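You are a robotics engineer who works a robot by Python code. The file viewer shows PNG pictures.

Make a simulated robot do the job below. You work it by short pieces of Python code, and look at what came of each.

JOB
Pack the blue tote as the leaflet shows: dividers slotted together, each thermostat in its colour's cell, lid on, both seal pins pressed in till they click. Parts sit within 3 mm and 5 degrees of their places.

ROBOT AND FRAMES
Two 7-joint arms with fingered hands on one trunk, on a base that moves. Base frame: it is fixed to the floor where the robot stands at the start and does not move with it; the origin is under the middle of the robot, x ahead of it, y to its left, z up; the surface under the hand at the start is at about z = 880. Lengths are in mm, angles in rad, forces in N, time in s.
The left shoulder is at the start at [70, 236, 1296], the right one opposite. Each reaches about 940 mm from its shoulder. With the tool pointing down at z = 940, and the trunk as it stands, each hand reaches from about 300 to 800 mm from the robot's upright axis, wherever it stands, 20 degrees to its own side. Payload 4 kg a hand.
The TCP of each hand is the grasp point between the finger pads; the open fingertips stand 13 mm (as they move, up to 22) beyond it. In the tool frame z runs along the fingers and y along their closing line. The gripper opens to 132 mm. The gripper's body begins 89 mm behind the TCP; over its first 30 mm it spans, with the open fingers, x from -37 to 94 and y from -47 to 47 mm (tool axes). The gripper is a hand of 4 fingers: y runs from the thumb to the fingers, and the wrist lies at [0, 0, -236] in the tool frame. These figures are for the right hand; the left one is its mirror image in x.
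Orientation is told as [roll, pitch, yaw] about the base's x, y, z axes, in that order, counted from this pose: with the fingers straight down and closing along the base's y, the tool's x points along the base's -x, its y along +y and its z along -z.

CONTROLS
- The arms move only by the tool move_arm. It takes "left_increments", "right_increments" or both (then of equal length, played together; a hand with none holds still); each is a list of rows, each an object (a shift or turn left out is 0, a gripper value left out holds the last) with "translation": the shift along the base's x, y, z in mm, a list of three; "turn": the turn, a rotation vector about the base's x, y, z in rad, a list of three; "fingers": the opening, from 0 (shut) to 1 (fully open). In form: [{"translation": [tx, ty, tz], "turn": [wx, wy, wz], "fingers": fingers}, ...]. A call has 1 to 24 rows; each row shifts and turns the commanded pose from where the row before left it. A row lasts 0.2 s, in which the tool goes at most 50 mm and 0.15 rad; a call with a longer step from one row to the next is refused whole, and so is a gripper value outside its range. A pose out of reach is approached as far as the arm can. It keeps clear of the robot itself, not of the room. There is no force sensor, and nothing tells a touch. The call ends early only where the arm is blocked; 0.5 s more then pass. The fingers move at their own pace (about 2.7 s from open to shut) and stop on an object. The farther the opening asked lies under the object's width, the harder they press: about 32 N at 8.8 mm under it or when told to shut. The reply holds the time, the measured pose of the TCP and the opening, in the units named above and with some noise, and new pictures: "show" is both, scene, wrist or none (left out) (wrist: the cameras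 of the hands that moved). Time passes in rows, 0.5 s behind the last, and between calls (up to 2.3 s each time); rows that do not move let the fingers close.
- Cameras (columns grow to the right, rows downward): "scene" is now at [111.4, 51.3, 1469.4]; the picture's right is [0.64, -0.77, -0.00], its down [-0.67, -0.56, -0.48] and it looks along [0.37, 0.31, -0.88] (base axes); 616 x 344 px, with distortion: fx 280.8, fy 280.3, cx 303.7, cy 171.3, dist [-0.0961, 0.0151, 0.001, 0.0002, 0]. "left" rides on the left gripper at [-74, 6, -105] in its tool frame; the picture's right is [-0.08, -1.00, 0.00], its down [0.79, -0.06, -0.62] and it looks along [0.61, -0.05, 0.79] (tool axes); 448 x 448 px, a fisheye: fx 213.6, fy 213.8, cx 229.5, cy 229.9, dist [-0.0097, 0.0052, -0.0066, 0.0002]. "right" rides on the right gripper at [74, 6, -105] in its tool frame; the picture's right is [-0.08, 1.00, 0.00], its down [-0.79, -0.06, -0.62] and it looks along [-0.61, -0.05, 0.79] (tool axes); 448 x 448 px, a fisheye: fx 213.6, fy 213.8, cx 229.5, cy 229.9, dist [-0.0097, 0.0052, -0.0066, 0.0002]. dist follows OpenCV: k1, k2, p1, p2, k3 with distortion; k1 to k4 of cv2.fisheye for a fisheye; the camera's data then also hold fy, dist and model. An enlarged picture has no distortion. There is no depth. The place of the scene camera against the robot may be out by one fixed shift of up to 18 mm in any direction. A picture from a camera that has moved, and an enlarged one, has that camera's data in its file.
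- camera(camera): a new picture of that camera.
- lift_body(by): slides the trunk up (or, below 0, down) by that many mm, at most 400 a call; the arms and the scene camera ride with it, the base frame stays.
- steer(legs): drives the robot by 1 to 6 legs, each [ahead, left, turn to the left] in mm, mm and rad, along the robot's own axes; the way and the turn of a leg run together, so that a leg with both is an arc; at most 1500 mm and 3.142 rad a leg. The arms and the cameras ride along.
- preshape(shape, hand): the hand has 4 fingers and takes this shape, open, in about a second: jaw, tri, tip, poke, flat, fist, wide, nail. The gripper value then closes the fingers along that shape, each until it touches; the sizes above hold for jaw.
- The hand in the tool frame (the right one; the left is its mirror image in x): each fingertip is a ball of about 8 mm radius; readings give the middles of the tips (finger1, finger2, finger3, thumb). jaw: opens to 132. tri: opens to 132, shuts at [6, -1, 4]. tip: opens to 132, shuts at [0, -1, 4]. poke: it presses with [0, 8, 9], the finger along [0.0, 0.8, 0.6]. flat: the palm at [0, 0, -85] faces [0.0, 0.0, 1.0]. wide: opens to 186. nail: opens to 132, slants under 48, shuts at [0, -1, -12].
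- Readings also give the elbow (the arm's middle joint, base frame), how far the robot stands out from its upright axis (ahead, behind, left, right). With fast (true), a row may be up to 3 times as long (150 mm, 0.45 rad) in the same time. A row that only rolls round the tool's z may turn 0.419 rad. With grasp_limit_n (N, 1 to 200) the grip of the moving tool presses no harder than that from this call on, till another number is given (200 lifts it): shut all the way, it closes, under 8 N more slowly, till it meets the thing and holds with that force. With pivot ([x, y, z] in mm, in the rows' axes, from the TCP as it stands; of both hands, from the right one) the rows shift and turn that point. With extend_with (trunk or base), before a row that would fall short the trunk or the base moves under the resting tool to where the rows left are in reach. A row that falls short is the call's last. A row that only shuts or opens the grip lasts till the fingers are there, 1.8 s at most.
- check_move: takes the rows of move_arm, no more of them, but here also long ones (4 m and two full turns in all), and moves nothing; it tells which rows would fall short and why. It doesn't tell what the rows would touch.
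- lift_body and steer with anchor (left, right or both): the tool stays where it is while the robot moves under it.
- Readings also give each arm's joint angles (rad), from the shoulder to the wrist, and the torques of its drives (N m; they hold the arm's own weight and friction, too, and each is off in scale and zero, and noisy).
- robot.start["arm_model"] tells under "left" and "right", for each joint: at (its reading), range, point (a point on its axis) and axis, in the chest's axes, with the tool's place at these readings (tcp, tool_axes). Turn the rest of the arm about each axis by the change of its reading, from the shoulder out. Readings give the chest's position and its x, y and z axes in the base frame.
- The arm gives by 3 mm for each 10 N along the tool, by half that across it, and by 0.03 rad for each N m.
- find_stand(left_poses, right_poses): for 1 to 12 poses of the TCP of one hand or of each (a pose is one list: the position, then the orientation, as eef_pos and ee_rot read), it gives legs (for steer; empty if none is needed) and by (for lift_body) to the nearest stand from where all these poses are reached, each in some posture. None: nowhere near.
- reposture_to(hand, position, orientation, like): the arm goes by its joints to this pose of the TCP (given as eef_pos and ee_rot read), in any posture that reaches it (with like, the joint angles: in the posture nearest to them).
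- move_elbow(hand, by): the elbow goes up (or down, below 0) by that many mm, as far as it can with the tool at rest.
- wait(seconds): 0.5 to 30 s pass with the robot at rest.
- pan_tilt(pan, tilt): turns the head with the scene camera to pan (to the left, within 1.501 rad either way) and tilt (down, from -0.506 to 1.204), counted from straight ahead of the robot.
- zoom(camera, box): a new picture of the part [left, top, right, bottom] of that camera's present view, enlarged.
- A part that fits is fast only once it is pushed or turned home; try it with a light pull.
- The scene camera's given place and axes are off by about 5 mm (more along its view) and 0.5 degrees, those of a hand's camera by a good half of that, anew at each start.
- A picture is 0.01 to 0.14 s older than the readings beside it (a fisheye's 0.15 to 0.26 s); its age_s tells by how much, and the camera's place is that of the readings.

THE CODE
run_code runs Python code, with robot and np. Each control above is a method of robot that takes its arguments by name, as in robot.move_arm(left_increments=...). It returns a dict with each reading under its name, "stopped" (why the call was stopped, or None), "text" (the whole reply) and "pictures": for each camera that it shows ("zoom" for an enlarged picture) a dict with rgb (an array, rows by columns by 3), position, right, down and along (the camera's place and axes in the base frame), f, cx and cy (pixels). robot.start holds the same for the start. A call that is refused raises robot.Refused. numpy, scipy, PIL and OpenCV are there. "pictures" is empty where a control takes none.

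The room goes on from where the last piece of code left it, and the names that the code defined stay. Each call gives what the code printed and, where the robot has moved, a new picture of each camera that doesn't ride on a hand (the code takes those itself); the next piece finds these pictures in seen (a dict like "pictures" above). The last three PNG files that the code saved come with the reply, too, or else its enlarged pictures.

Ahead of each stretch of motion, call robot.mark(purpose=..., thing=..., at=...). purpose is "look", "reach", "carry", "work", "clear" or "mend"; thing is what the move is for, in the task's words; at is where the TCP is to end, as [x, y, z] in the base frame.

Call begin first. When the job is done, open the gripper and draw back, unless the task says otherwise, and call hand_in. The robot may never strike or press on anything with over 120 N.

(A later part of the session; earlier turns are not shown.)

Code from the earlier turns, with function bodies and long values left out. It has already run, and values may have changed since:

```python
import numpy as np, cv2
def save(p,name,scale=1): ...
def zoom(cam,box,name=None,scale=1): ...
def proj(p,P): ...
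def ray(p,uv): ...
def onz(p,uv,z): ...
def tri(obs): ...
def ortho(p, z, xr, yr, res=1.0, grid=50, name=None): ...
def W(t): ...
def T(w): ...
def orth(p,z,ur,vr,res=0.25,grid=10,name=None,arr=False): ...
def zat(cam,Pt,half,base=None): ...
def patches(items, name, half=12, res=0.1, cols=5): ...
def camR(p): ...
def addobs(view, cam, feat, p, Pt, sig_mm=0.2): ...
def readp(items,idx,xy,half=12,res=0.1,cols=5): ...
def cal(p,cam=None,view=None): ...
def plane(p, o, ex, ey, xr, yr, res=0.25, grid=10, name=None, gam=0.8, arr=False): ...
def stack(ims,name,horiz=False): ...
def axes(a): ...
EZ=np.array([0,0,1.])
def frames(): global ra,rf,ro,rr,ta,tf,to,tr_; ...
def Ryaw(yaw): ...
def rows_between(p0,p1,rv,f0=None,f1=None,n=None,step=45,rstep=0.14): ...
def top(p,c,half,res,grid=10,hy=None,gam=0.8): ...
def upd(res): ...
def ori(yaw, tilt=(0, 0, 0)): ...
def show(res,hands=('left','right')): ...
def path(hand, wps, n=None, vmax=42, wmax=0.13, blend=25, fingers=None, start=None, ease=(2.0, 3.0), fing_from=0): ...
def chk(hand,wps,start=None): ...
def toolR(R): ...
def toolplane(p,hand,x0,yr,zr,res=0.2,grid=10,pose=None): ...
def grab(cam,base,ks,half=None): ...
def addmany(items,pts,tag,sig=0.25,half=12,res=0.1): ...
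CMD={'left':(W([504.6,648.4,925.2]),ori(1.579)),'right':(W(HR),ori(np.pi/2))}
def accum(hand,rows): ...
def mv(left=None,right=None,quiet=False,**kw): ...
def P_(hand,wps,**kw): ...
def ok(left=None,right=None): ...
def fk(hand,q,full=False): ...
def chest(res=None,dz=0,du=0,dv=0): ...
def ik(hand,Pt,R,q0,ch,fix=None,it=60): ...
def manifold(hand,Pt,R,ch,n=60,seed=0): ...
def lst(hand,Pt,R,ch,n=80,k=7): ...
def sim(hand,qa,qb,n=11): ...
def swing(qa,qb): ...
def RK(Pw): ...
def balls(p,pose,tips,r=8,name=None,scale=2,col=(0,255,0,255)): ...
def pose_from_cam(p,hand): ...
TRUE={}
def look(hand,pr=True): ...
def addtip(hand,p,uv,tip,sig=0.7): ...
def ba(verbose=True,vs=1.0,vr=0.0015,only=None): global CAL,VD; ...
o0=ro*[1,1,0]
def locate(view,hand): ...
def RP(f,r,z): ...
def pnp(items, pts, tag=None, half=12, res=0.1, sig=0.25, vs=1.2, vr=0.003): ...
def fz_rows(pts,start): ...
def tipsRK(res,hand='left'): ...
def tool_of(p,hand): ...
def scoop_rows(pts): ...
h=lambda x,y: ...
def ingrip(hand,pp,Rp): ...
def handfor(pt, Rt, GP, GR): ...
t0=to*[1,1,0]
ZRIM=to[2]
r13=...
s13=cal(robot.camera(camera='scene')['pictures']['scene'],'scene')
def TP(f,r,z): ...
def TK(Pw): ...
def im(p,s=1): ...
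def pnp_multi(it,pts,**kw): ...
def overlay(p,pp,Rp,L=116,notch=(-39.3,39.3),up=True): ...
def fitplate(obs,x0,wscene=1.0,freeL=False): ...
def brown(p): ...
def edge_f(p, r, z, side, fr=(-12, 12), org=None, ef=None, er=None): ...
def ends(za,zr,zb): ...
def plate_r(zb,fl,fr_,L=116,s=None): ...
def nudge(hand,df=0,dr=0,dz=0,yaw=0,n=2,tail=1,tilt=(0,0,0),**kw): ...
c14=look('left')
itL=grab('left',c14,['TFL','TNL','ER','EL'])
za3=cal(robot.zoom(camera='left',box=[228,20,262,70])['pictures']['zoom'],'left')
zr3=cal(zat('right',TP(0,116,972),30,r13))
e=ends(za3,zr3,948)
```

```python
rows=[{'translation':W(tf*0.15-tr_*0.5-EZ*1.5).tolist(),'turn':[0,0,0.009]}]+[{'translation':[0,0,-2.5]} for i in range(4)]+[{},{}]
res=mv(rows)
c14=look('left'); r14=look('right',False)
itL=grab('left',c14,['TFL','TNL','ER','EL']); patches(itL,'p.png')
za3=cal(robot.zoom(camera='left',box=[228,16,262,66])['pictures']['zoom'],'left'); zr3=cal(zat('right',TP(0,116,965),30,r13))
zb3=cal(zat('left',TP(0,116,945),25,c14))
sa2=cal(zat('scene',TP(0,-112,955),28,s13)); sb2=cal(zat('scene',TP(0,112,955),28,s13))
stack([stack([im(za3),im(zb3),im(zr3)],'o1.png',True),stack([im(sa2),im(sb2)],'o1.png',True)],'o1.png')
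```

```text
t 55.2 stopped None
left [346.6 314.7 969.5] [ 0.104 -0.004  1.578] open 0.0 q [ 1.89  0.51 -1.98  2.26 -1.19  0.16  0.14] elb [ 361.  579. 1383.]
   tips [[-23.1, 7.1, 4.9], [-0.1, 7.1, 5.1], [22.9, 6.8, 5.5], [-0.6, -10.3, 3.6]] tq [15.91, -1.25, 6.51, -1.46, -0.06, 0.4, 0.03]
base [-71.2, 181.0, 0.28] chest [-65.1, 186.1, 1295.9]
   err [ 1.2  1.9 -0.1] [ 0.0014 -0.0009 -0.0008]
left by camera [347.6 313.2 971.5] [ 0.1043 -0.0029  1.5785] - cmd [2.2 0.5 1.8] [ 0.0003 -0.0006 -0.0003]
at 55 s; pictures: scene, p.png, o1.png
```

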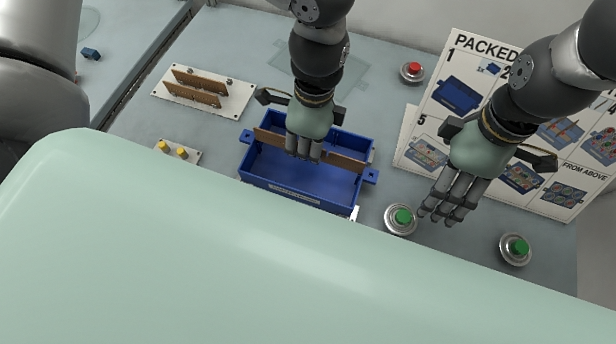

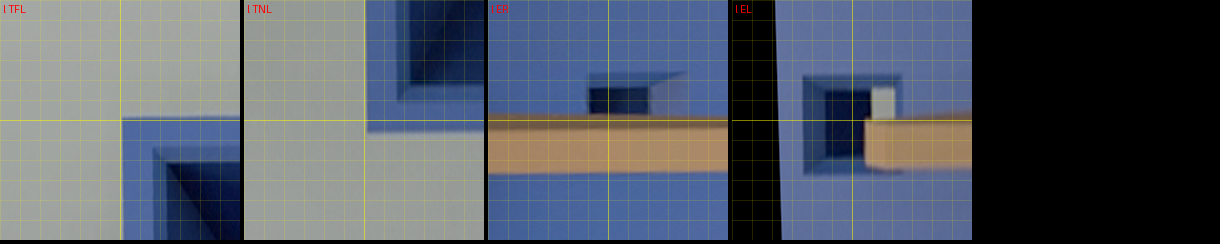

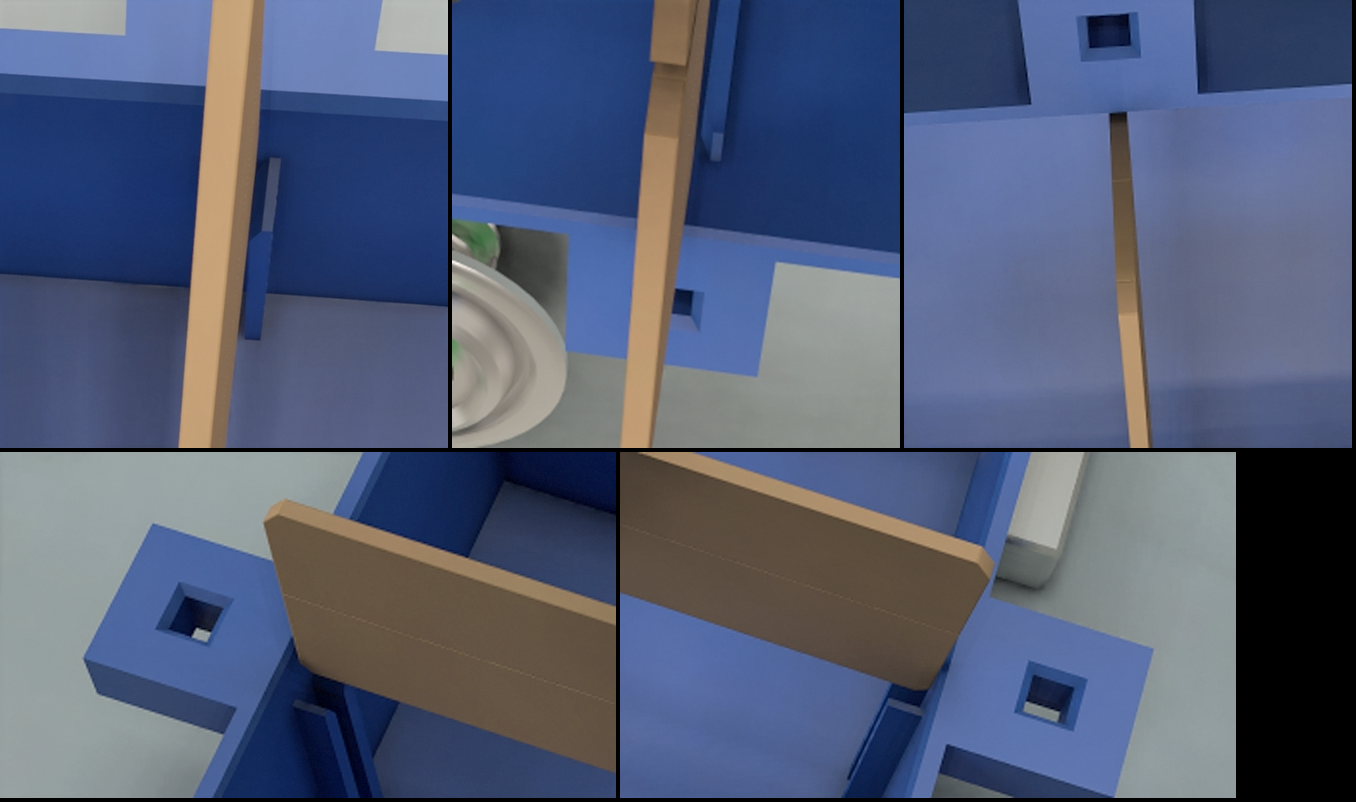

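```python
pnp(itL,[(122,117),(367,133),(637,122),(852,125)])
za=cal(za3,view='nowleft'); zr=cal(zr3,view='nowright'); zb=937
e=np.round([edge_f(za,-110,zb,1)-1.5,edge_f(za,-100,zb+50,-1)+1.5,(edge_f(zr,116,zb+14,1)+edge_f(zr,116,zb+14,-1))/2,edge_f(zr,116,zb+44,1)-1.5],1); print(e)
if np.abs(e).max()<1.5:
    rows=[{'translation':W(-tf*(e[0]+e[2])/4-EZ*2).tolist()},{'translation':W(-tf*(e[0]+e[2])/4-EZ*2).tolist()}]+[{'translation':[0,0,-2.5]} for i in range(4)]+[{}]
    res=mv(rows); c14=look('left'); save(c14,'l.png',2)
    sa2=cal(zat('scene',TP(0,-112,945),28,s13)); sb2=cal(zat('scene',TP(0,112,945),28,s13))
    stack([im(sa2),im(sb2)],'o1.png',True)
    print(plate_r(923,0,0))
```

```text
view delta [ 0.3  0.6 -1.3] [ 0.6 -0.5 -0.8] res [0.05 0.05 0.03 0.08]
left located [347.9 313.9 970.1] [ 0.1038 -0.0035  1.5777] - cmd [2.5 1.1 0.5] [ 0.0009 -0.0011 -0.0011]
[ 0.5  0.4 -0.3 -0.2]
t 56.7 stopped None
left [347.5 313.9 956.3] [ 0.104 -0.004  1.576] open 0.0 q [ 1.86  0.51 -2.    2.25 -1.18  0.12  0.13] elb [ 361.  578. 1371.]
   tips [[-23.4, 8.1, 5.0], [0.0, 6.6, 5.9], [22.9, 6.8, 5.5], [-0.6, -10.3, 3.6]] tq [16.49, -1.43, 6.77, -1.31, -0.05, 0.26, 0.02]
base [-71.2, 181.0, 0.28] chest [-65.1, 186.1, 1295.9]
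   err [2.2 1.2 0.7] [ 0.0014 -0.0009 -0.0028]
left by camera [348.5 314.5 957. ] [ 0.1051 -0.0042  1.5782] - cmd [3.2 1.8 1.3] [ 0.0016  0.0002 -0.0005]
[(np.float64(-115.7), np.float64(921.5)), (np.float64(116.6), np.float64(922.2))]
at 57 s; pictures: scene, l.png, o1.png
```

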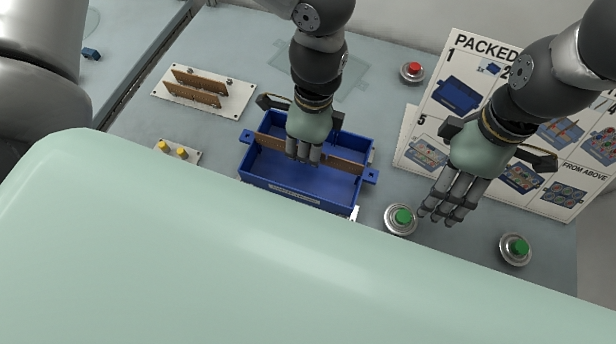

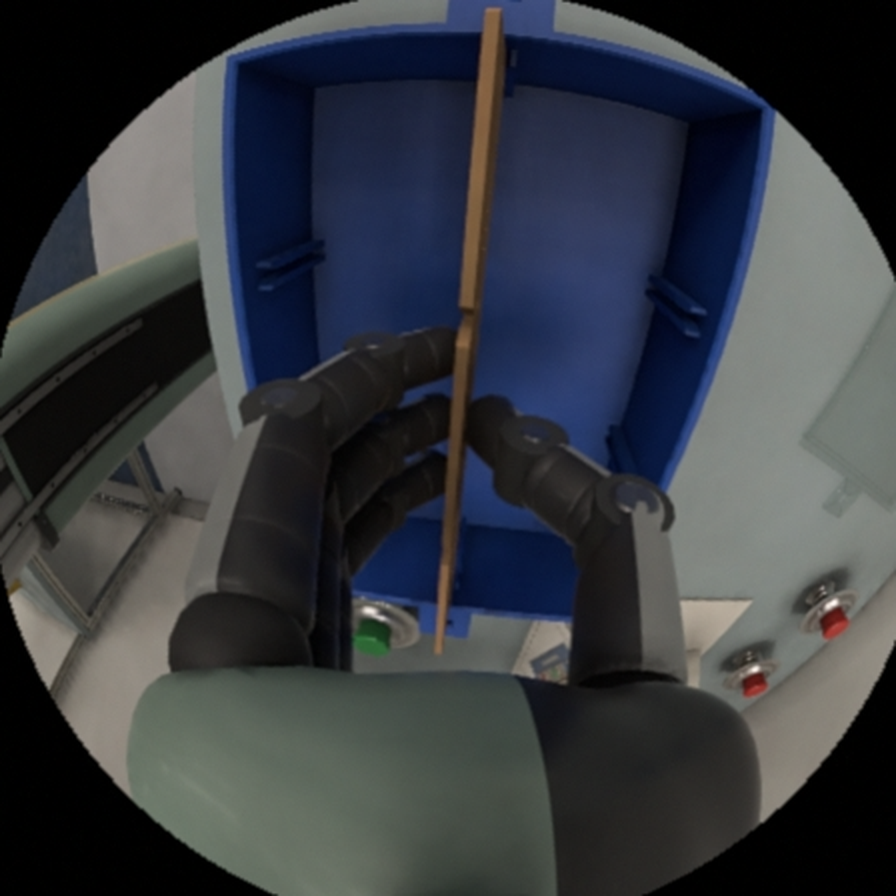

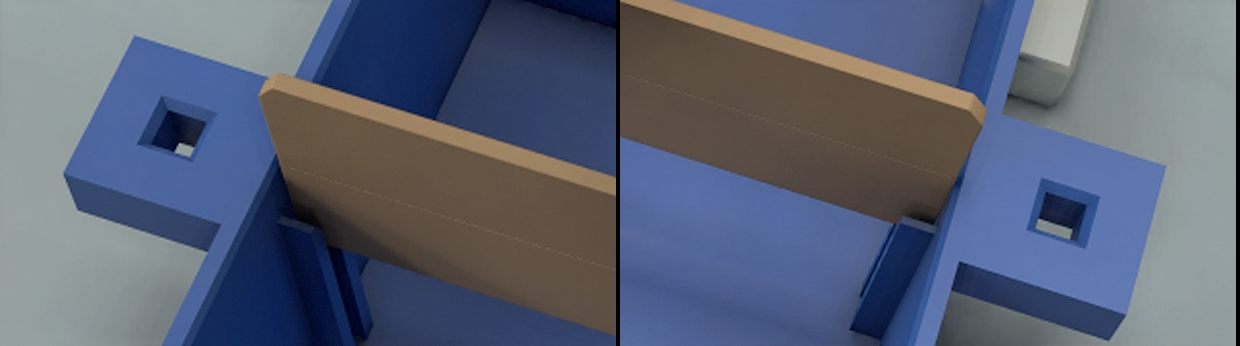

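```python
rows=[{'translation':W(-tf*0.25-EZ*d).tolist()} for d in (3,5,6,6)]+[{'translation':[0,0,-d]} for d in (6,5,4,2.5,1.5)]+[{}]
res=mv(rows); c14=look('left'); save(c14,'l.png',2)
sa2=cal(zat('scene',TP(0,-100,925),35,s13)); sb2=cal(zat('scene',TP(0,100,925),35,s13))
stack([im(sa2),im(sb2)],'o1.png',True)
print(plate_r(884,0,0))
```

```text
t 58.9 stopped None
left [346.1 313.5 917.4] [ 0.104 -0.004  1.576] open 0.0 q [ 1.77  0.49 -2.05  2.2  -1.15  0.03  0.09] elb [ 368.  572. 1347.]
   tips [[-23.4, 6.9, 4.9], [0.0, 6.6, 5.9], [22.9, 6.8, 5.5], [-0.6, -10.3, 3.6]] tq [16.5, -0.86, 6.19, -0.18, -0.08, 0.37, -0.02]
base [-71.2, 181.0, 0.28] chest [-65.1, 186.1, 1295.9]
   err [1.8 0.7 0.8] [ 0.0014 -0.0009 -0.0028]
left by camera [346.9 312.5 918. ] [ 0.1033 -0.0034  1.5777] - cmd [ 2.6 -0.2  1.4] [ 0.0008 -0.0016 -0.001 ]
Traceback (most recent call last):
  File "code81", line 6, in <module>
    print(plate_r(884,0,0))
          ~~~~~~~^^^^^^^^^
  File "code76", line 12, in plate_r
    out.append((round(rs[i[0] if sg<0 else i[-1]],1),round(zs_[j[-1]]-50,1)))
                         ~^^^
IndexError: index 0 is out of bounds for axis 0 with size 0
at 59 s; pictures: scene, l.png, o1.png
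```

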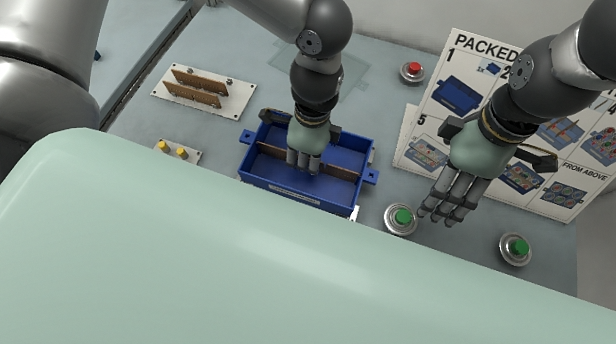

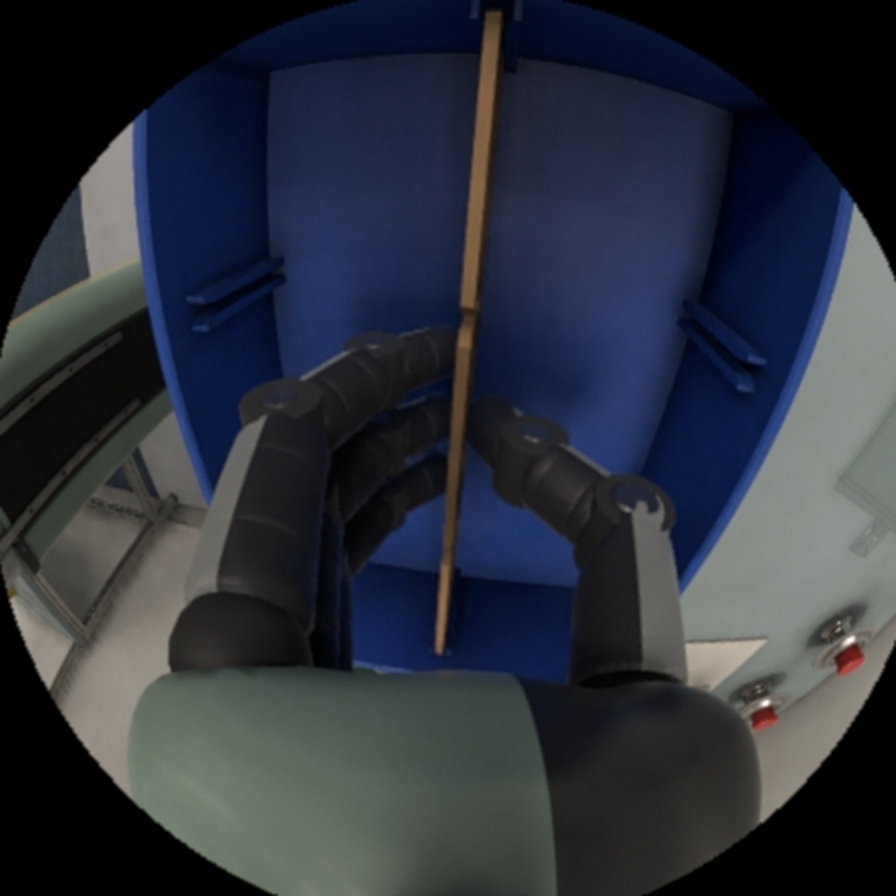

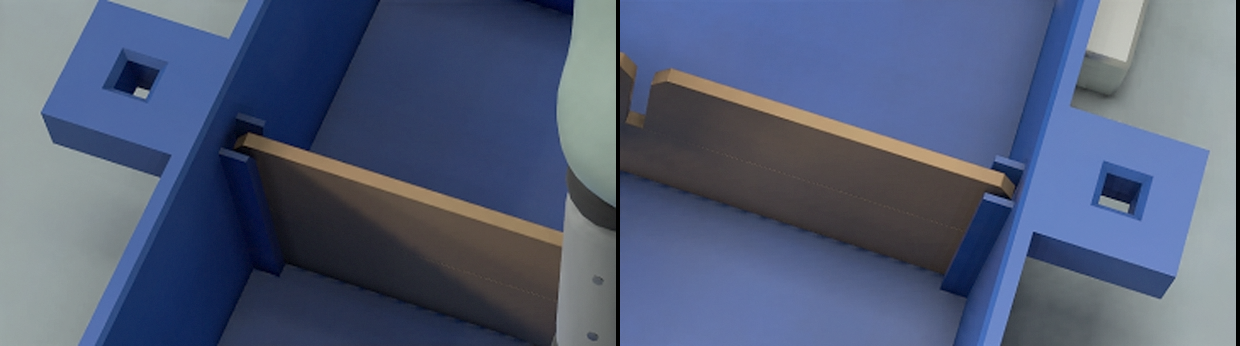

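```python
s_,c_=np.sin(0.105),np.cos(0.105)
GRs=np.array([[1,0,0],[0,s_,-c_],[0,-c_,-s_]]); GPs=np.array([0,-1.1,4.5])-39*GRs[:,1]
Rrack=np.stack([rr,EZ,rf],1)
def pickpose(f_): return handfor(RP(f_,0,885),Rrack,GPs,GRs)
hp,hR=pickpose(50.2); print(hp.round(1),RK(W(hp)))
OFFR=np.array([2.3,0.8,0.7])
robot.mark(purpose='clear',thing='long divider',at=W(T(CMD['left'][0])+[0,0,60]).tolist())
mv([{'fingers':15/132}],quiet=True,grasp_limit_n=20)
cur=T(CMD['left'][0]); hov=hp-OFFR+[0,0,27]
rows=P_('left',[(cur+[0,0,70],),(hov+[0,0,30],hR),(hov,)],vmax=40,blend=[30,22],ease=(2,3))+[{}]
print(len(rows))
if ok(rows):
    robot.mark(purpose='reach',thing='first short divider',at=W(hp).tolist())
    res=mv(rows); c15=look('left'); save(c15,'l.png',2)
    it=grab('left',c15,['RSfl','RSfr','RSnl','PSfl']); patches(it,'p.png')
    zz=cal(zat('scene',TP(0,0,925),115,s13)); save(zz,'o1.png',2)
```

```text
[464.3 646.1 928.6] [ 49.6   0.  928.6]
14
t 64.2 stopped None
left [462.1 646.  955.4] [0.11  0.004 1.579] open 14.5 q [ 2.01  1.07 -2.29  1.66 -1.31  0.23 -1.03] elb [ 231.  725. 1356.]
   tips [[-23.9, 14.7, 5.2], [-0.4, 15.7, 4.5], [23.4, 16.4, 5.2], [0.0, -18.2, 4.2]] tq [16.36, -5.99, 7.49, -2.13, -0.4, 0.27, 0.06]
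base [-71.2, 181.0, 0.28] chest [-64.9, 189.6, 1297.5]
   err [0.1 0.8 0.5] [-0.004   0.005  -0.0031]
left by camera [463.4 646.3 955.9] [0.1088 0.0056 1.5782] - cmd [1.3 1.  1. ] [-0.0057  0.0037 -0.0039]
at 64 s; pictures: scene, l.png, p.png, o1.png
```

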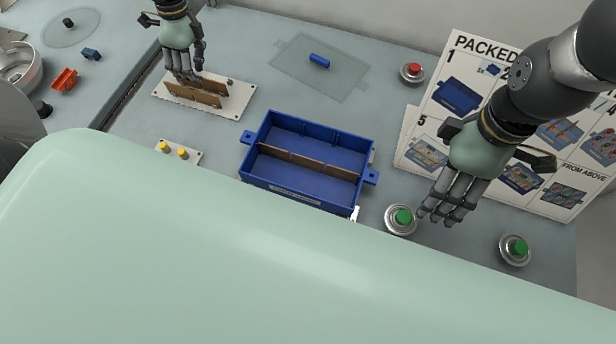

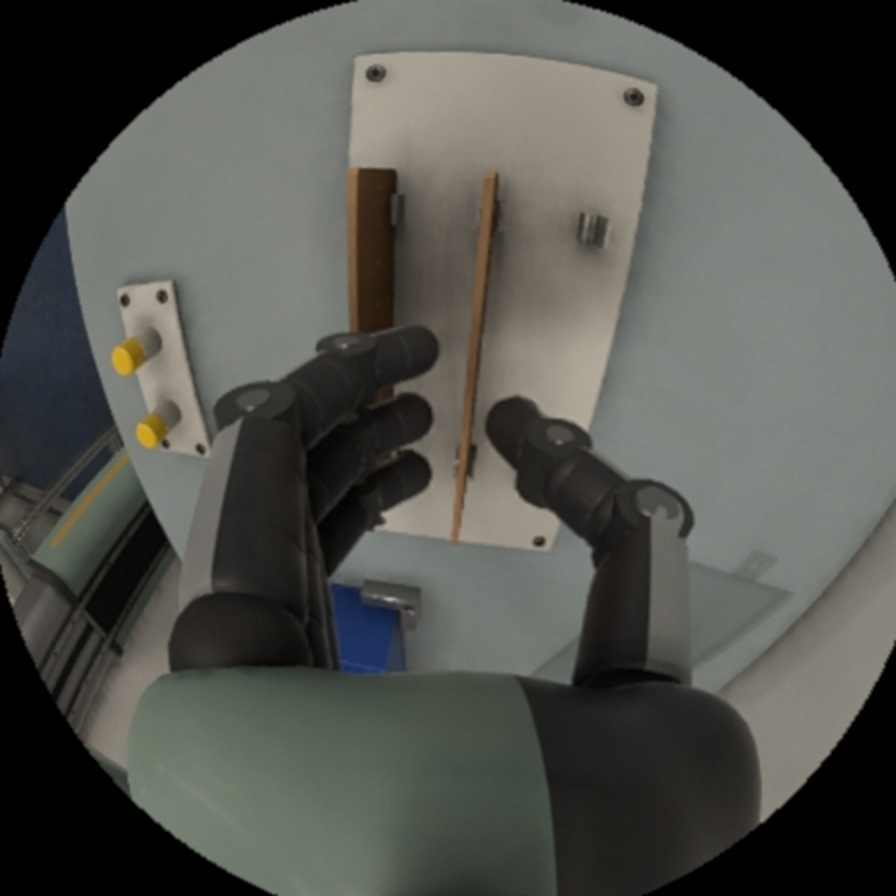

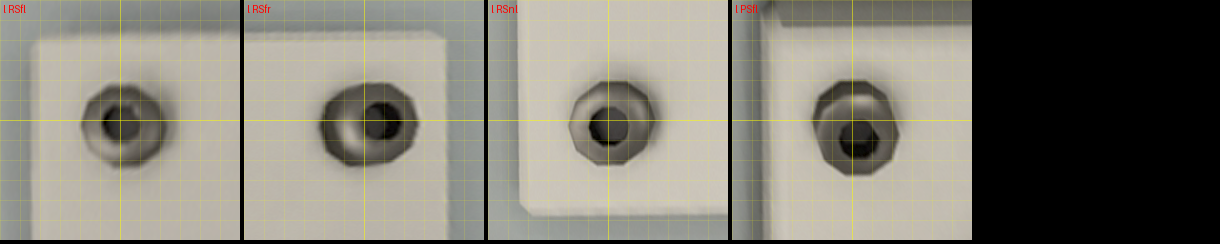

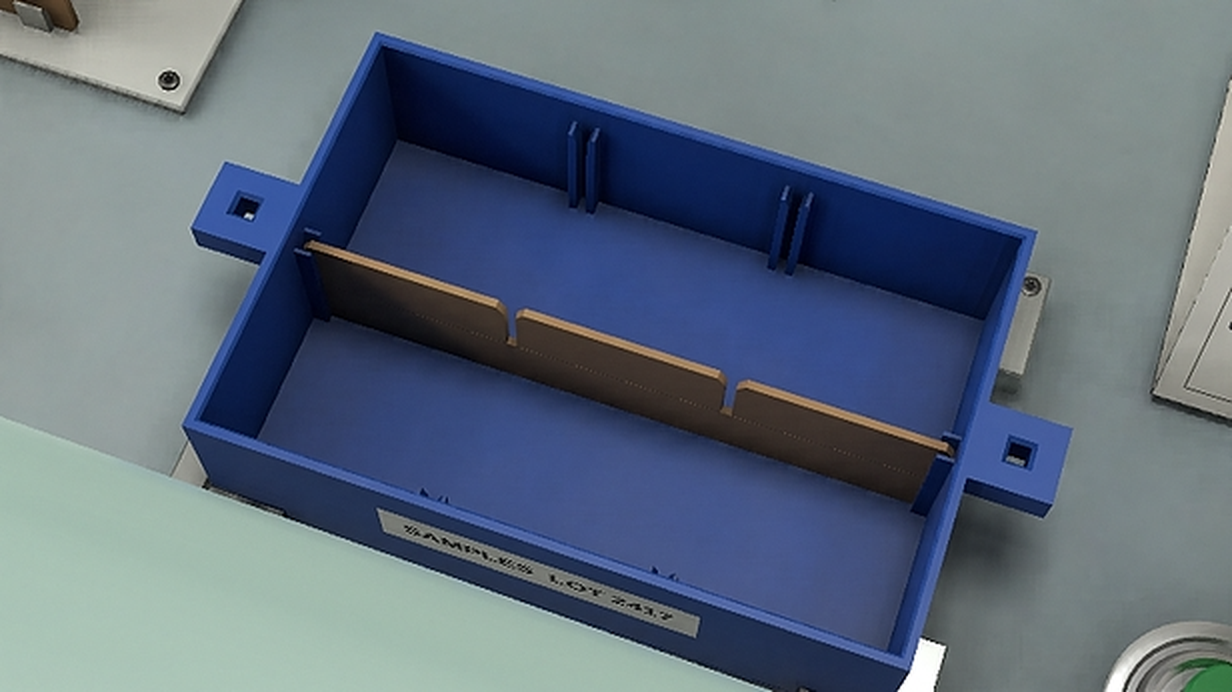

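```python
vw=pnp(it,[(121,124),(382,122),(608,126),(859,139)])
zq=cal(zat('left',RP(50,-60,935),25,c15),view=vw); zq2=cal(zat('left',RP(50,60,935),30,c15),view=vw)
fm=[edge_f(q,r_,935,-1,(40,60),o0,rf,rr)+1.5 for q,r_ in ((zq,-65),(zq2,65))]; print('divider top at f',np.round(fm,1))
def to_true(hand,pt,R,n=4,ease=(1.5,2.5),via=None,**kw):
    # rows that bring the located pose to the wanted one
    st=TRUE[hand]; wps=([(via,R)] if via is not None else [])+[(pt,R)]
    return path(hand,wps,start=st,n=n,ease=ease,**kw)
if abs(np.mean(fm)-50.2)<1.2:
    hp,hR=pickpose(np.mean(fm))
    res=mv(to_true('left',hp,hR,n=5,via=hp+[0,0,18],blend=5))
    res=mv([{'fingers':0},{}],grasp_limit_n=3.5); look('left')
    robot.mark(purpose='carry',thing='first short divider',at=W(TP(0,39.4,947)).tolist())
    res=mv([{'translation':[0,0,d]} for d in (2,4,6,7,5)]+[{}])
    c16=look('left'); save(c16,'l.png',2)
    zz=cal(zat('scene',RP(50,0,935),75,s13)); save(zz,'o1.png',2)
```

```text
view delta [ 0.3 -0.  -0.9] [ 2.  -1.3  0.3] res [0.12 0.06 0.17 0.08]
left located [463.8 646.5 954.8] [0.1075 0.0037 1.5785] - cmd [ 1.8  1.2 -0.1] [-0.0037  0.0024 -0.0036]
divider top at f [41.5 41.5]
at 64 s; pictures: 377_zoom.png, 378_zoom.png
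```

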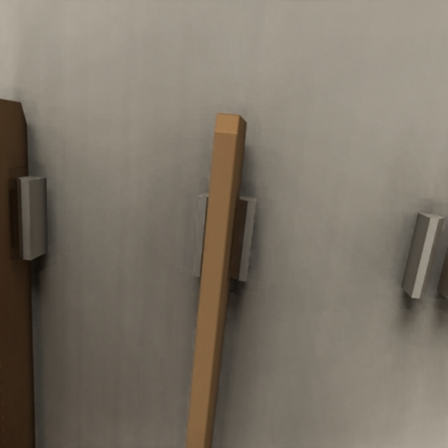

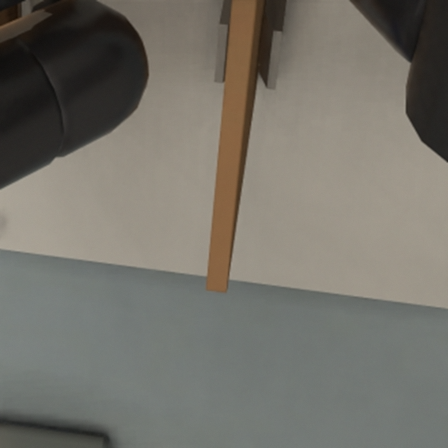

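```python
def edge_f(p,r,z,side,fr=(-12,12),org=None,ef=None,er=None,th=0.0):
    org=t0 if org is None else org; ef=tf if ef is None else ef; er=tr_ if er is None else er
    fs=np.arange(fr[0],fr[1],0.05); uv=proj(p,W(org+ef*fs[:,None]+er*r+EZ*z)).astype(np.float32)
    b=cv2.remap(brown(p).astype(np.float32),uv[None,:,0],uv[None,:,1],cv2.INTER_LINEAR,borderValue=-1)[0]
    i=np.where(b>th)[0]
    return np.nan if len(i)==0 else (fs[i[-1]] if side>0 else fs[i[0]])
fm=[edge_f(q,r_,935,-1,(40,60),o0,rf,rr,0.14)+1.5 for q,r_ in ((zq,-50),(zq2,65))]; print('divider top at f',np.round(fm,1))
if abs(np.mean(fm)-50.2)<1.2:
    hp,hR=pickpose(np.mean(fm))
    res=mv(to_true('left',hp,hR,n=5,via=hp+[0,0,18],blend=5))
    res=mv([{'fingers':0},{}],grasp_limit_n=3.5); look('left')
    robot.mark(purpose='carry',thing='first short divider',at=W(TP(0,39.4,947)).tolist())
    res=mv([{'translation':[0,0,d]} for d in (2,4,6,7,5)]+[{}])
    c16=look('left'); save(c16,'l.png',2)
    zz=cal(zat('scene',RP(50,0,935),75,s13)); save(zz,'o1.png',2)
```

```text
divider top at f [50.3 50.4]
t 65.5 stopped None
left [465.2 645.5 928.6] [ 0.106 -0.001  1.587] open 14.5 q [ 1.94  1.06 -2.29  1.64 -1.26  0.2  -1.02] elb [ 238.  726. 1348.]
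   tips [[-23.9, 14.7, 5.2], [-0.4, 15.7, 4.5], [23.4, 16.4, 5.2], [0.0, -18.2, 4.2]] tq [16.22, -5.41, 7.11, -1.91, -0.21, 0.22, 0.11]
base [-71.2, 181.0, 0.28] chest [-64.7, 189.6, 1297.5]
   err [ 2.5  0.6 -0.1] [-0.0027  0.0034  0.0013]
t 67.0 stopped None
left [465.3 645.5 929.1] [ 0.106 -0.001  1.587] open 0.1 q [ 1.94  1.06 -2.29  1.64 -1.26  0.2  -1.02] elb [ 240.  726. 1348.]
   tips [[-23.0, 8.4, 5.2], [0.5, 8.9, 6.2], [22.6, 8.3, 4.1], [0.3, -9.9, 4.2]] tq [15.41, -5.84, 7.14, -2.36, -0.28, 0.19, 0.03]
base [-71.2, 181.0, 0.28] chest [-64.8, 189.5, 1297.5]
   err [2.5 0.5 0.4] [-0.0027  0.0034  0.0013]
left by camera [464.6 645.  929.3] [ 0.1051 -0.0011  1.5843] - cmd [1.9 0.1 0.6] [-0.0025  0.0025 -0.0014]
t 68.7 stopped None
left [464.2 645.5 952.3] [ 0.106 -0.003  1.584] open 0.1 q [ 1.99  1.07 -2.27  1.66 -1.31  0.22 -1.03] elb [ 235.  727. 1356.]
   tips [[-22.7, 7.9, 4.6], [-0.6, 6.6, 6.7], [22.6, 8.3, 4.1], [0.3, -9.9, 4.2]] tq [15.14, -6.75, 7.6, -2.43, -0.22, 0.28, 0.05]
base [-71.2, 181.0, 0.28] chest [-64.7, 189.6, 1297.5]
   err [ 1.4  0.5 -0.4] [-0.0007  0.0035 -0.0017]
left by camera [466.3 645.3 952.5] [ 0.1062 -0.0001  1.5853] - cmd [ 3.6  0.4 -0.2] [-0.0036  0.0036 -0.0004]
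at 69 s; pictures: scene, l.png, o1.png
```

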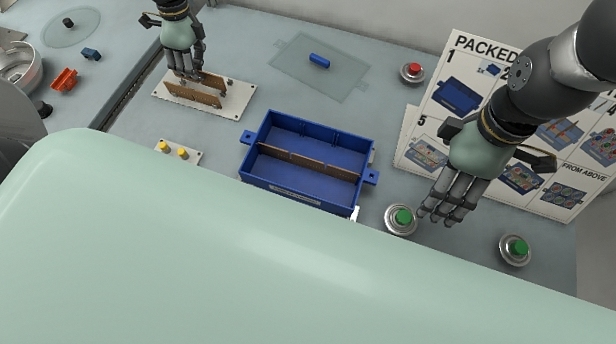

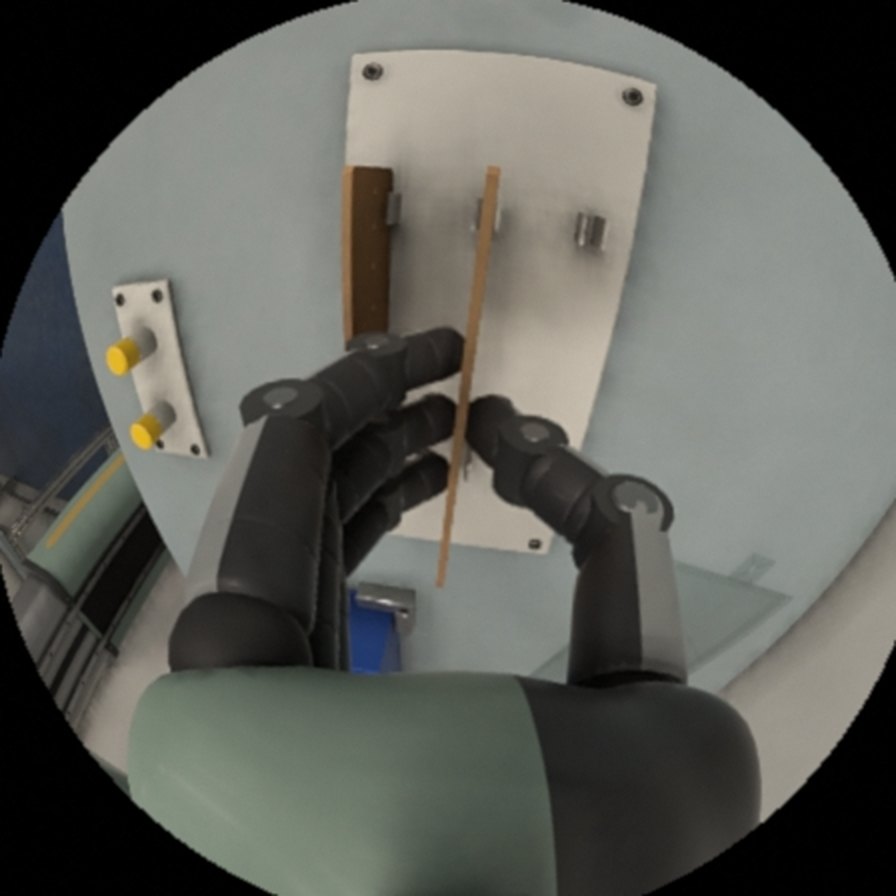

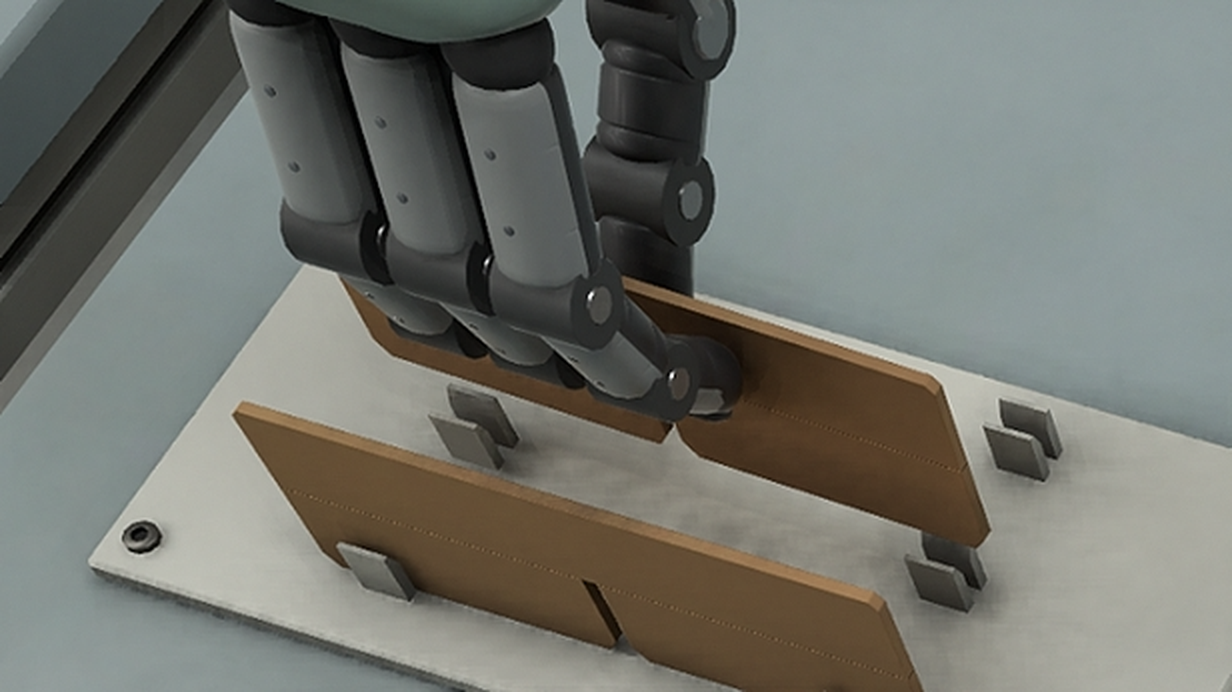

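```python
def grip_model(tilt):
    s_,c_=np.sin(tilt),np.cos(tilt); G=np.array([[1,0,0],[0,s_,-c_],[0,-c_,-s_]]); return np.array([0,-1.1,4.5])-39*G[:,1],G
Rshort=np.stack([-tf,EZ,tr_],1)
hp,hR=handfor(TP(0,39.4,ZRIM+6),Rshort,*grip_model(0.075)); print(hp.round(1))
hp=hp-[2.3,1.2,0.6]; cur=T(CMD['left'][0])
rows=P_('left',[([cur[0],cur[1],1010],),([hp[0],hp[1],1015],hR),(hp,)],vmax=38,wmax=0.125,blend=[28,18],ease=(2.5,4))+[{},{}]
print(len(rows))
if ok(rows):
    res=mv(rows); c17=look('left'); save(c17,'l.png',2); r17=look('right',False)
    itL=grab('left',c17,['TFR','TFL','ER','EL','TNL','TNR']); patches(itL,'p.png')
    zz=cal(zat('scene',TP(0,39,965),85,s13)); save(zz,'o1.png',2)
```

```text
[348.9 276.  994.3]
19
t 73.4 stopped None
left [349.  274.7 994.1] [0.076 0.007 0.017] open 0.1 q [ 1.99  0.31 -1.96  2.26 -1.2   0.18 -1.23] elb [ 370.  512. 1423.]
   tips [[-23.0, 7.5, 4.9], [-0.1, 6.7, 4.9], [22.6, 8.3, 4.1], [0.3, -9.9, 4.2]] tq [17.02, 0.37, 6.54, -1.63, -0.26, 0.21, 0.18]
base [-71.2, 181.0, 0.28] chest [-64.2, 186.8, 1295.7]
   err [ 2.4 -0.   0.4] [0.0009 0.007  0.0059]
left by camera [350.5 275.6 993.9] [0.0741 0.0081 0.015 ] - cmd [3.9 0.9 0.2] [-0.001   0.0081  0.0039]
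at 73 s; pictures: scene, l.png, p.png, o1.png
```

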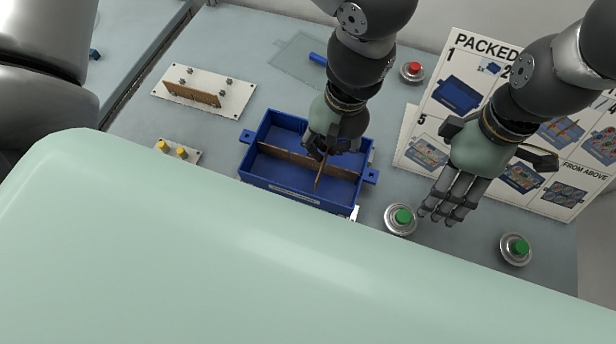

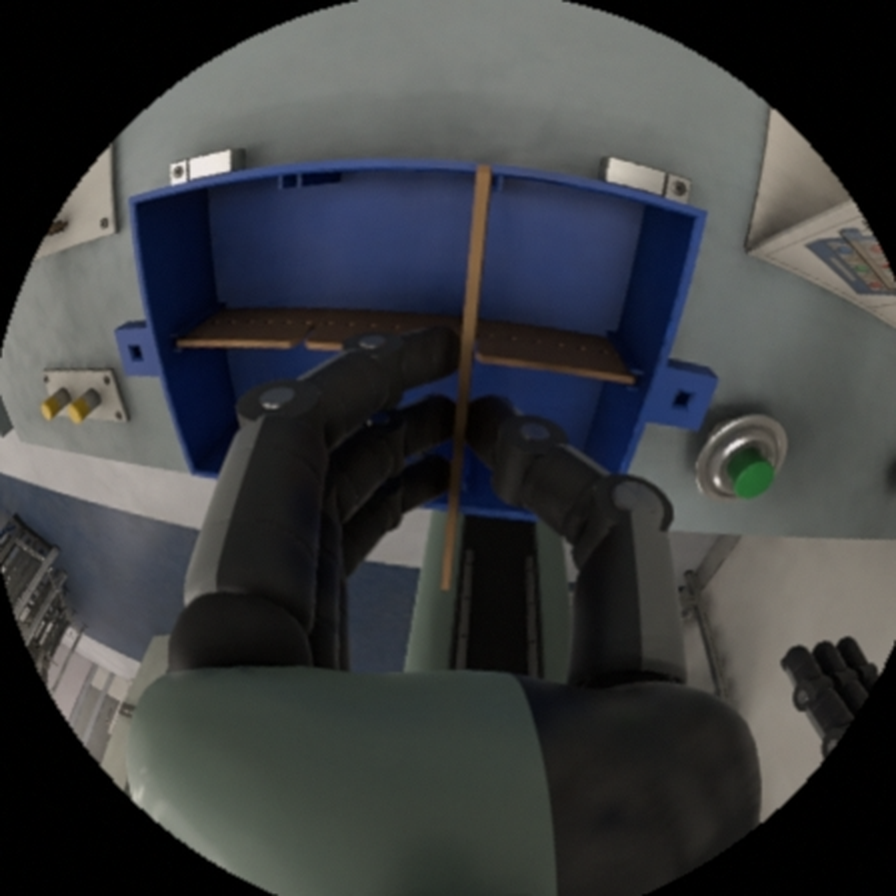

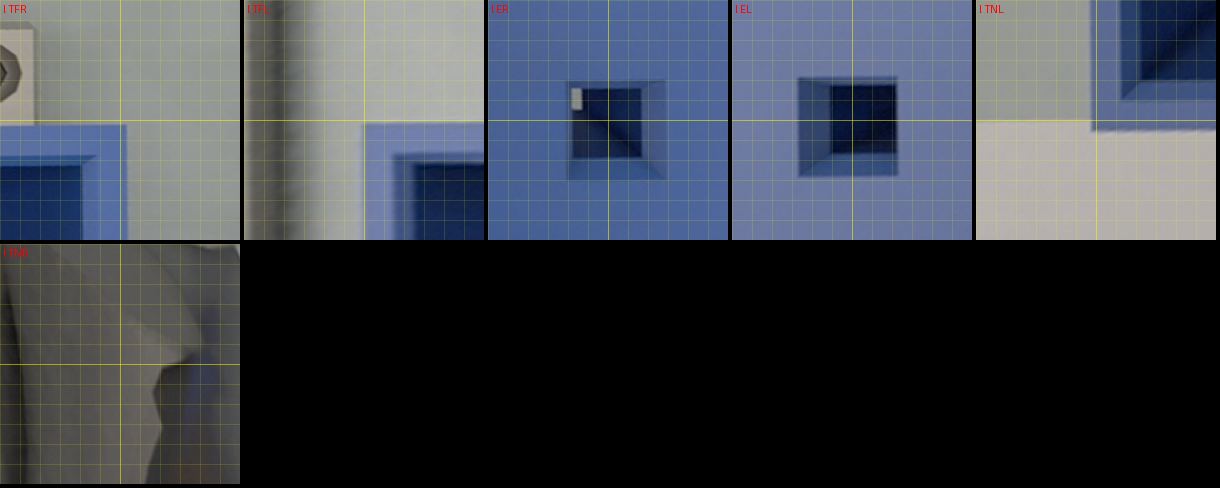

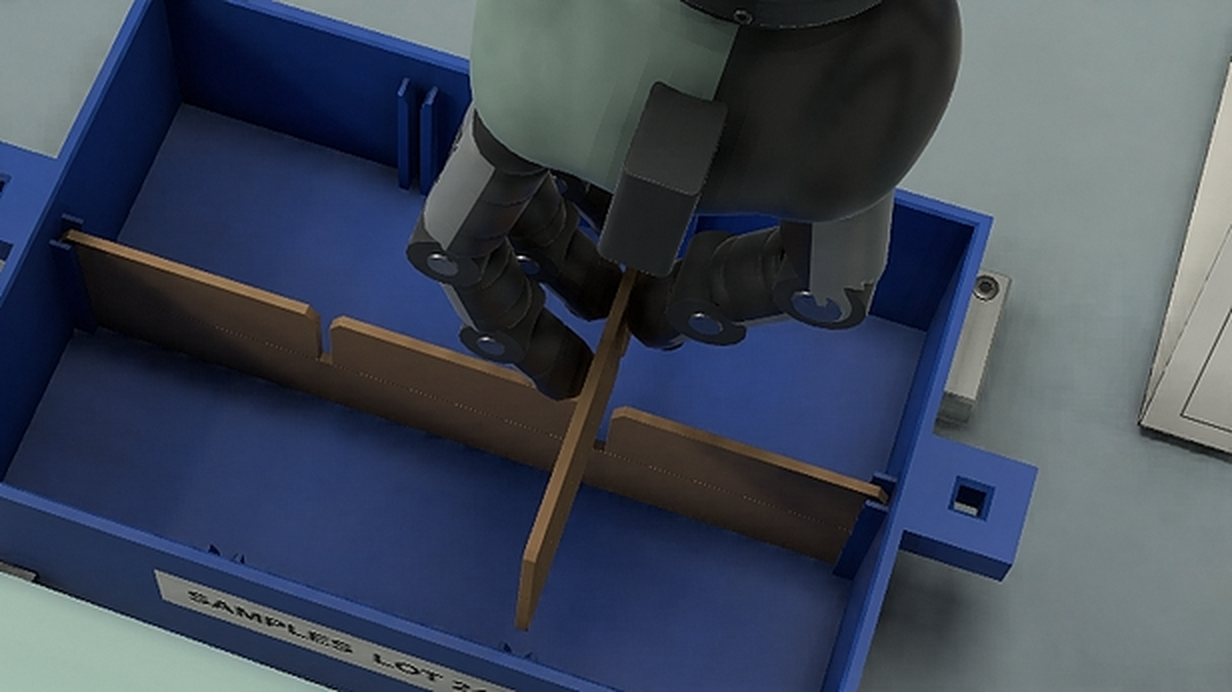

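```python
pnp(itL,[(126,124),(363,123),(616,129),(848,126),(1092,131),None])
def short_views(r0,zb,cl,cr):
    a=cal(zat('left',TP(68,r0,zb+40),16,cl),view='nowleft'); b=cal(zat('left',TP(-72,r0,zb+35),24,cl),view='nowleft')
    s=cal(zat('scene',TP(-72,r0,zb+25),22,s13),view='nowscene'); r=cal(zat('right',TP(0,r0,zb+12),88,cr),view='nowright')
    return a,b,s,r
A_,B_,S_,C_=short_views(39.4,951,c17,r17)
itS=grab('scene',s13,['ER','EL','TFR','TNR']); itR=grab('right',r17,['ER','TFR','TNR']); it=itS+itR; patches(it,'p.png')
stack([stack([im(A_),im(B_),im(C_)],'o1.png',True),im(S_)],'o1.png')
```

```text
view delta [ 0.2  0.3 -0.6] [ 0.6 -1.2  0.4] res [0.06 0.06 0.09 0.06 0.06]
left located [350.9 275.9 993.2] [0.0747 0.0069 0.0155] - cmd [ 4.3  1.2 -0.5] [-0.0004  0.0069  0.0044]
at 73 s; pictures: p.png, o1.png
```

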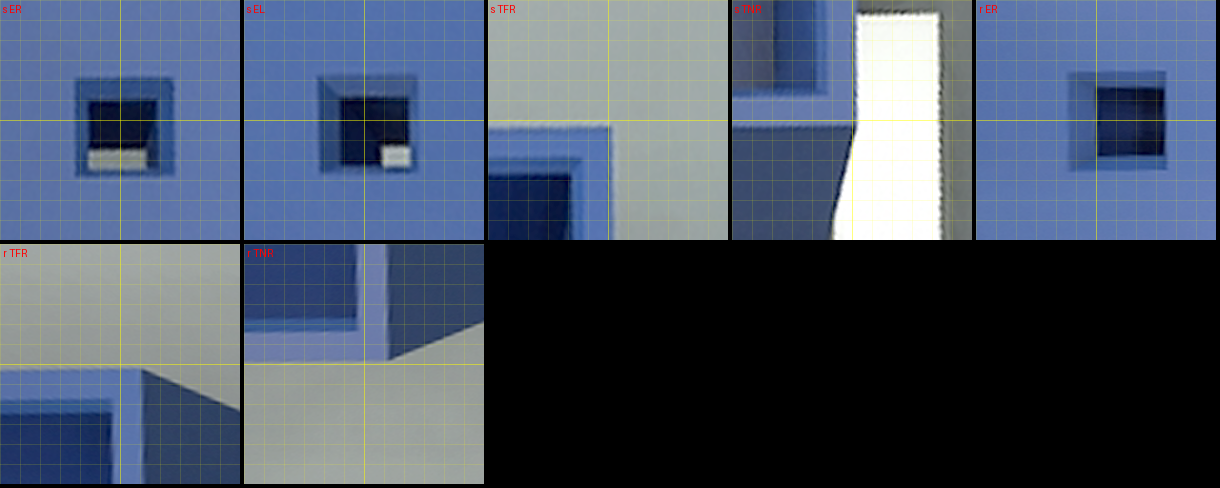

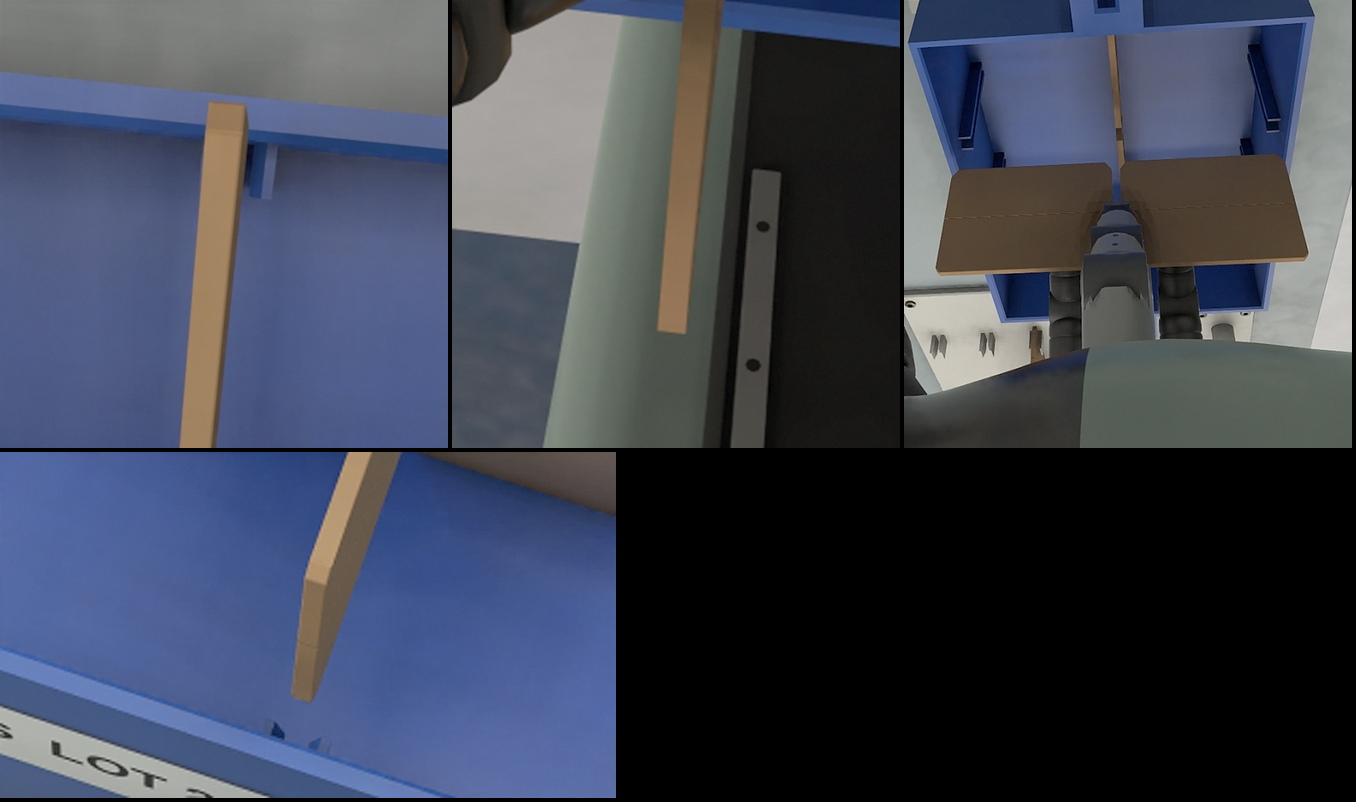

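```python
pnp_multi(it,[(125,127),(368,124),(611,127),(856,127),(1117,121),(143,370),(388,361)])
S_=cal(S_,view='nowscene'); C_=cal(C_,view='nowright')
obs=[(A_,(206,128),(-74.5,50,-1.5)),(A_,(241,131),(-74.5,50,1.5)),(A_,(208,103),(-76.5,48,-1.5)),(A_,(243,104),(-76.5,48,1.5)),(A_,(181,445),(0,50,-1.5),0),
(B_,(205,331),(74.5,50,-1.5)),(B_,(234,334),(74.5,50,1.5)),
(S_,(306,127),(76.5,48,-1.5)),(S_,(325,133),(76.5,48,1.5)),(S_,(291,242),(76.5,4,-1.5)),(S_,(310,249),(76.5,4,1.5)),(S_,(297,190),(76.5,25,-1.5)),(S_,(317,196),(76.5,25,1.5)),
(C_,(57,171),(-73.5,0,1.5)),(C_,(373,155),(73.5,0,1.5)),(C_,(402,255),(76.5,48,1.5)),(C_,(33,270),(-76.5,48,1.5))]
pp,Rp=fitplate(obs,(TP(0,39.4,951),-tf),1.0,True)
def short_report(pp,Rp): print('far/near bottom, far/near top',[TK(W(pp+Rp@np.array(m))).tolist() for m in [(-76.5,0,0),(76.5,0,0),(-76.5,50,0),(76.5,50,0)]])
short_report(pp,Rp)
GP,GR=ingrip('left',pp,Rp); print(GP.round(2),GR.round(4))
print('far right rib top',TK(onz(A_,(272,172),ZRIM-10.5)),'near ribs',TK(onz(S_,(270,268),ZRIM-10.5)),TK(onz(S_,(328,286),ZRIM-10.5)))
```

```text
view delta [0.1 0.8 0.7] [ 2.   0.1 -0.4] res [0.07 0.04 0.07]
right located [ 345.4   73.2 1042.7] [ 0.0008 -0.0011  1.5738] - cmd [ 0.4 -1.8  2.7] [0.0011 0.0008 0.003 ]
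view delta [ 0.3  0.3 -0.1] [-0.1 -0.6  0.7] res [0.11 0.07 0.15 0.08]
res [0.5  0.46 0.17 0.21 0.26 0.48 0.45 0.53 0.29 0.2  0.07 0.32 0.18 0.74 0.56 1.09 0.68] dL -0.1
far/near bottom, far/near top [[78.3, 38.8, 948.8], [-74.7, 40.1, 950.8], [78.9, 38.7, 998.8], [-74.1, 40.1, 1000.7]]
[-0.1  -3.96 43.24] [[ 1.     -0.0059 -0.0045]
 [-0.004   0.0755 -0.9971]
 [-0.0062 -0.9971 -0.0754]]
far right rib top [ 74.3  44.2 934.2] near ribs [-72.1  35.6 934.2] [-71.9  44.4 934.2]
at 73 s; pictures: none, as the robot has not moved
```

```python
rows=[{'translation':W(-tf*1.3+tr_*0.15-EZ*0.8).tolist(),'turn':W(tr_*0.005-EZ*0.0045).tolist()},{'translation':W(-tf*1.0+tr_*0.1-EZ*1.7).tolist(),'turn':W(tr_*0.005-EZ*0.004).tolist()}]+[{'translation':[0,0,-2.6]} for i in range(4)]+[{},{}]
res=mv(rows); c18=look('left'); r18=look('right',False)
itL=grab('left',c18,['TFR','TFL','ER','EL','TNL']); patches(itL,'p.png')
A_,B_,S_,C_=short_views(39.6,937,c18,r18)
stack([stack([im(A_),im(B_),im(C_)],'o1.png',True),im(S_)],'o1.png')
```

```text
t 75.2 stopped None
left [348.  276.3 981.5] [ 0.075 -0.004  0.001] open 0.1 q [ 1.97  0.3  -1.98  2.27 -1.19  0.13 -1.23] elb [ 375.  507. 1415.]
   tips [[-22.5, 7.9, 6.2], [-0.1, 6.7, 4.9], [22.6, 8.3, 4.1], [0.3, -9.9, 4.2]] tq [15.13, 0.19, 6.1, -1.55, 0.0, 0.4, 0.0]
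base [-71.2, 181.0, 0.28] chest [-64.0, 186.8, 1295.7]
   err [3.7 1.8 0.7] [-0.0001  0.006  -0.0016]
left by camera [348.1 275.7 980.7] [ 0.0757 -0.0054  0.0011] - cmd [ 3.8  1.2 -0.1] [ 0.0006  0.0046 -0.0015]
at 75 s; pictures: scene, p.png, o1.png
```

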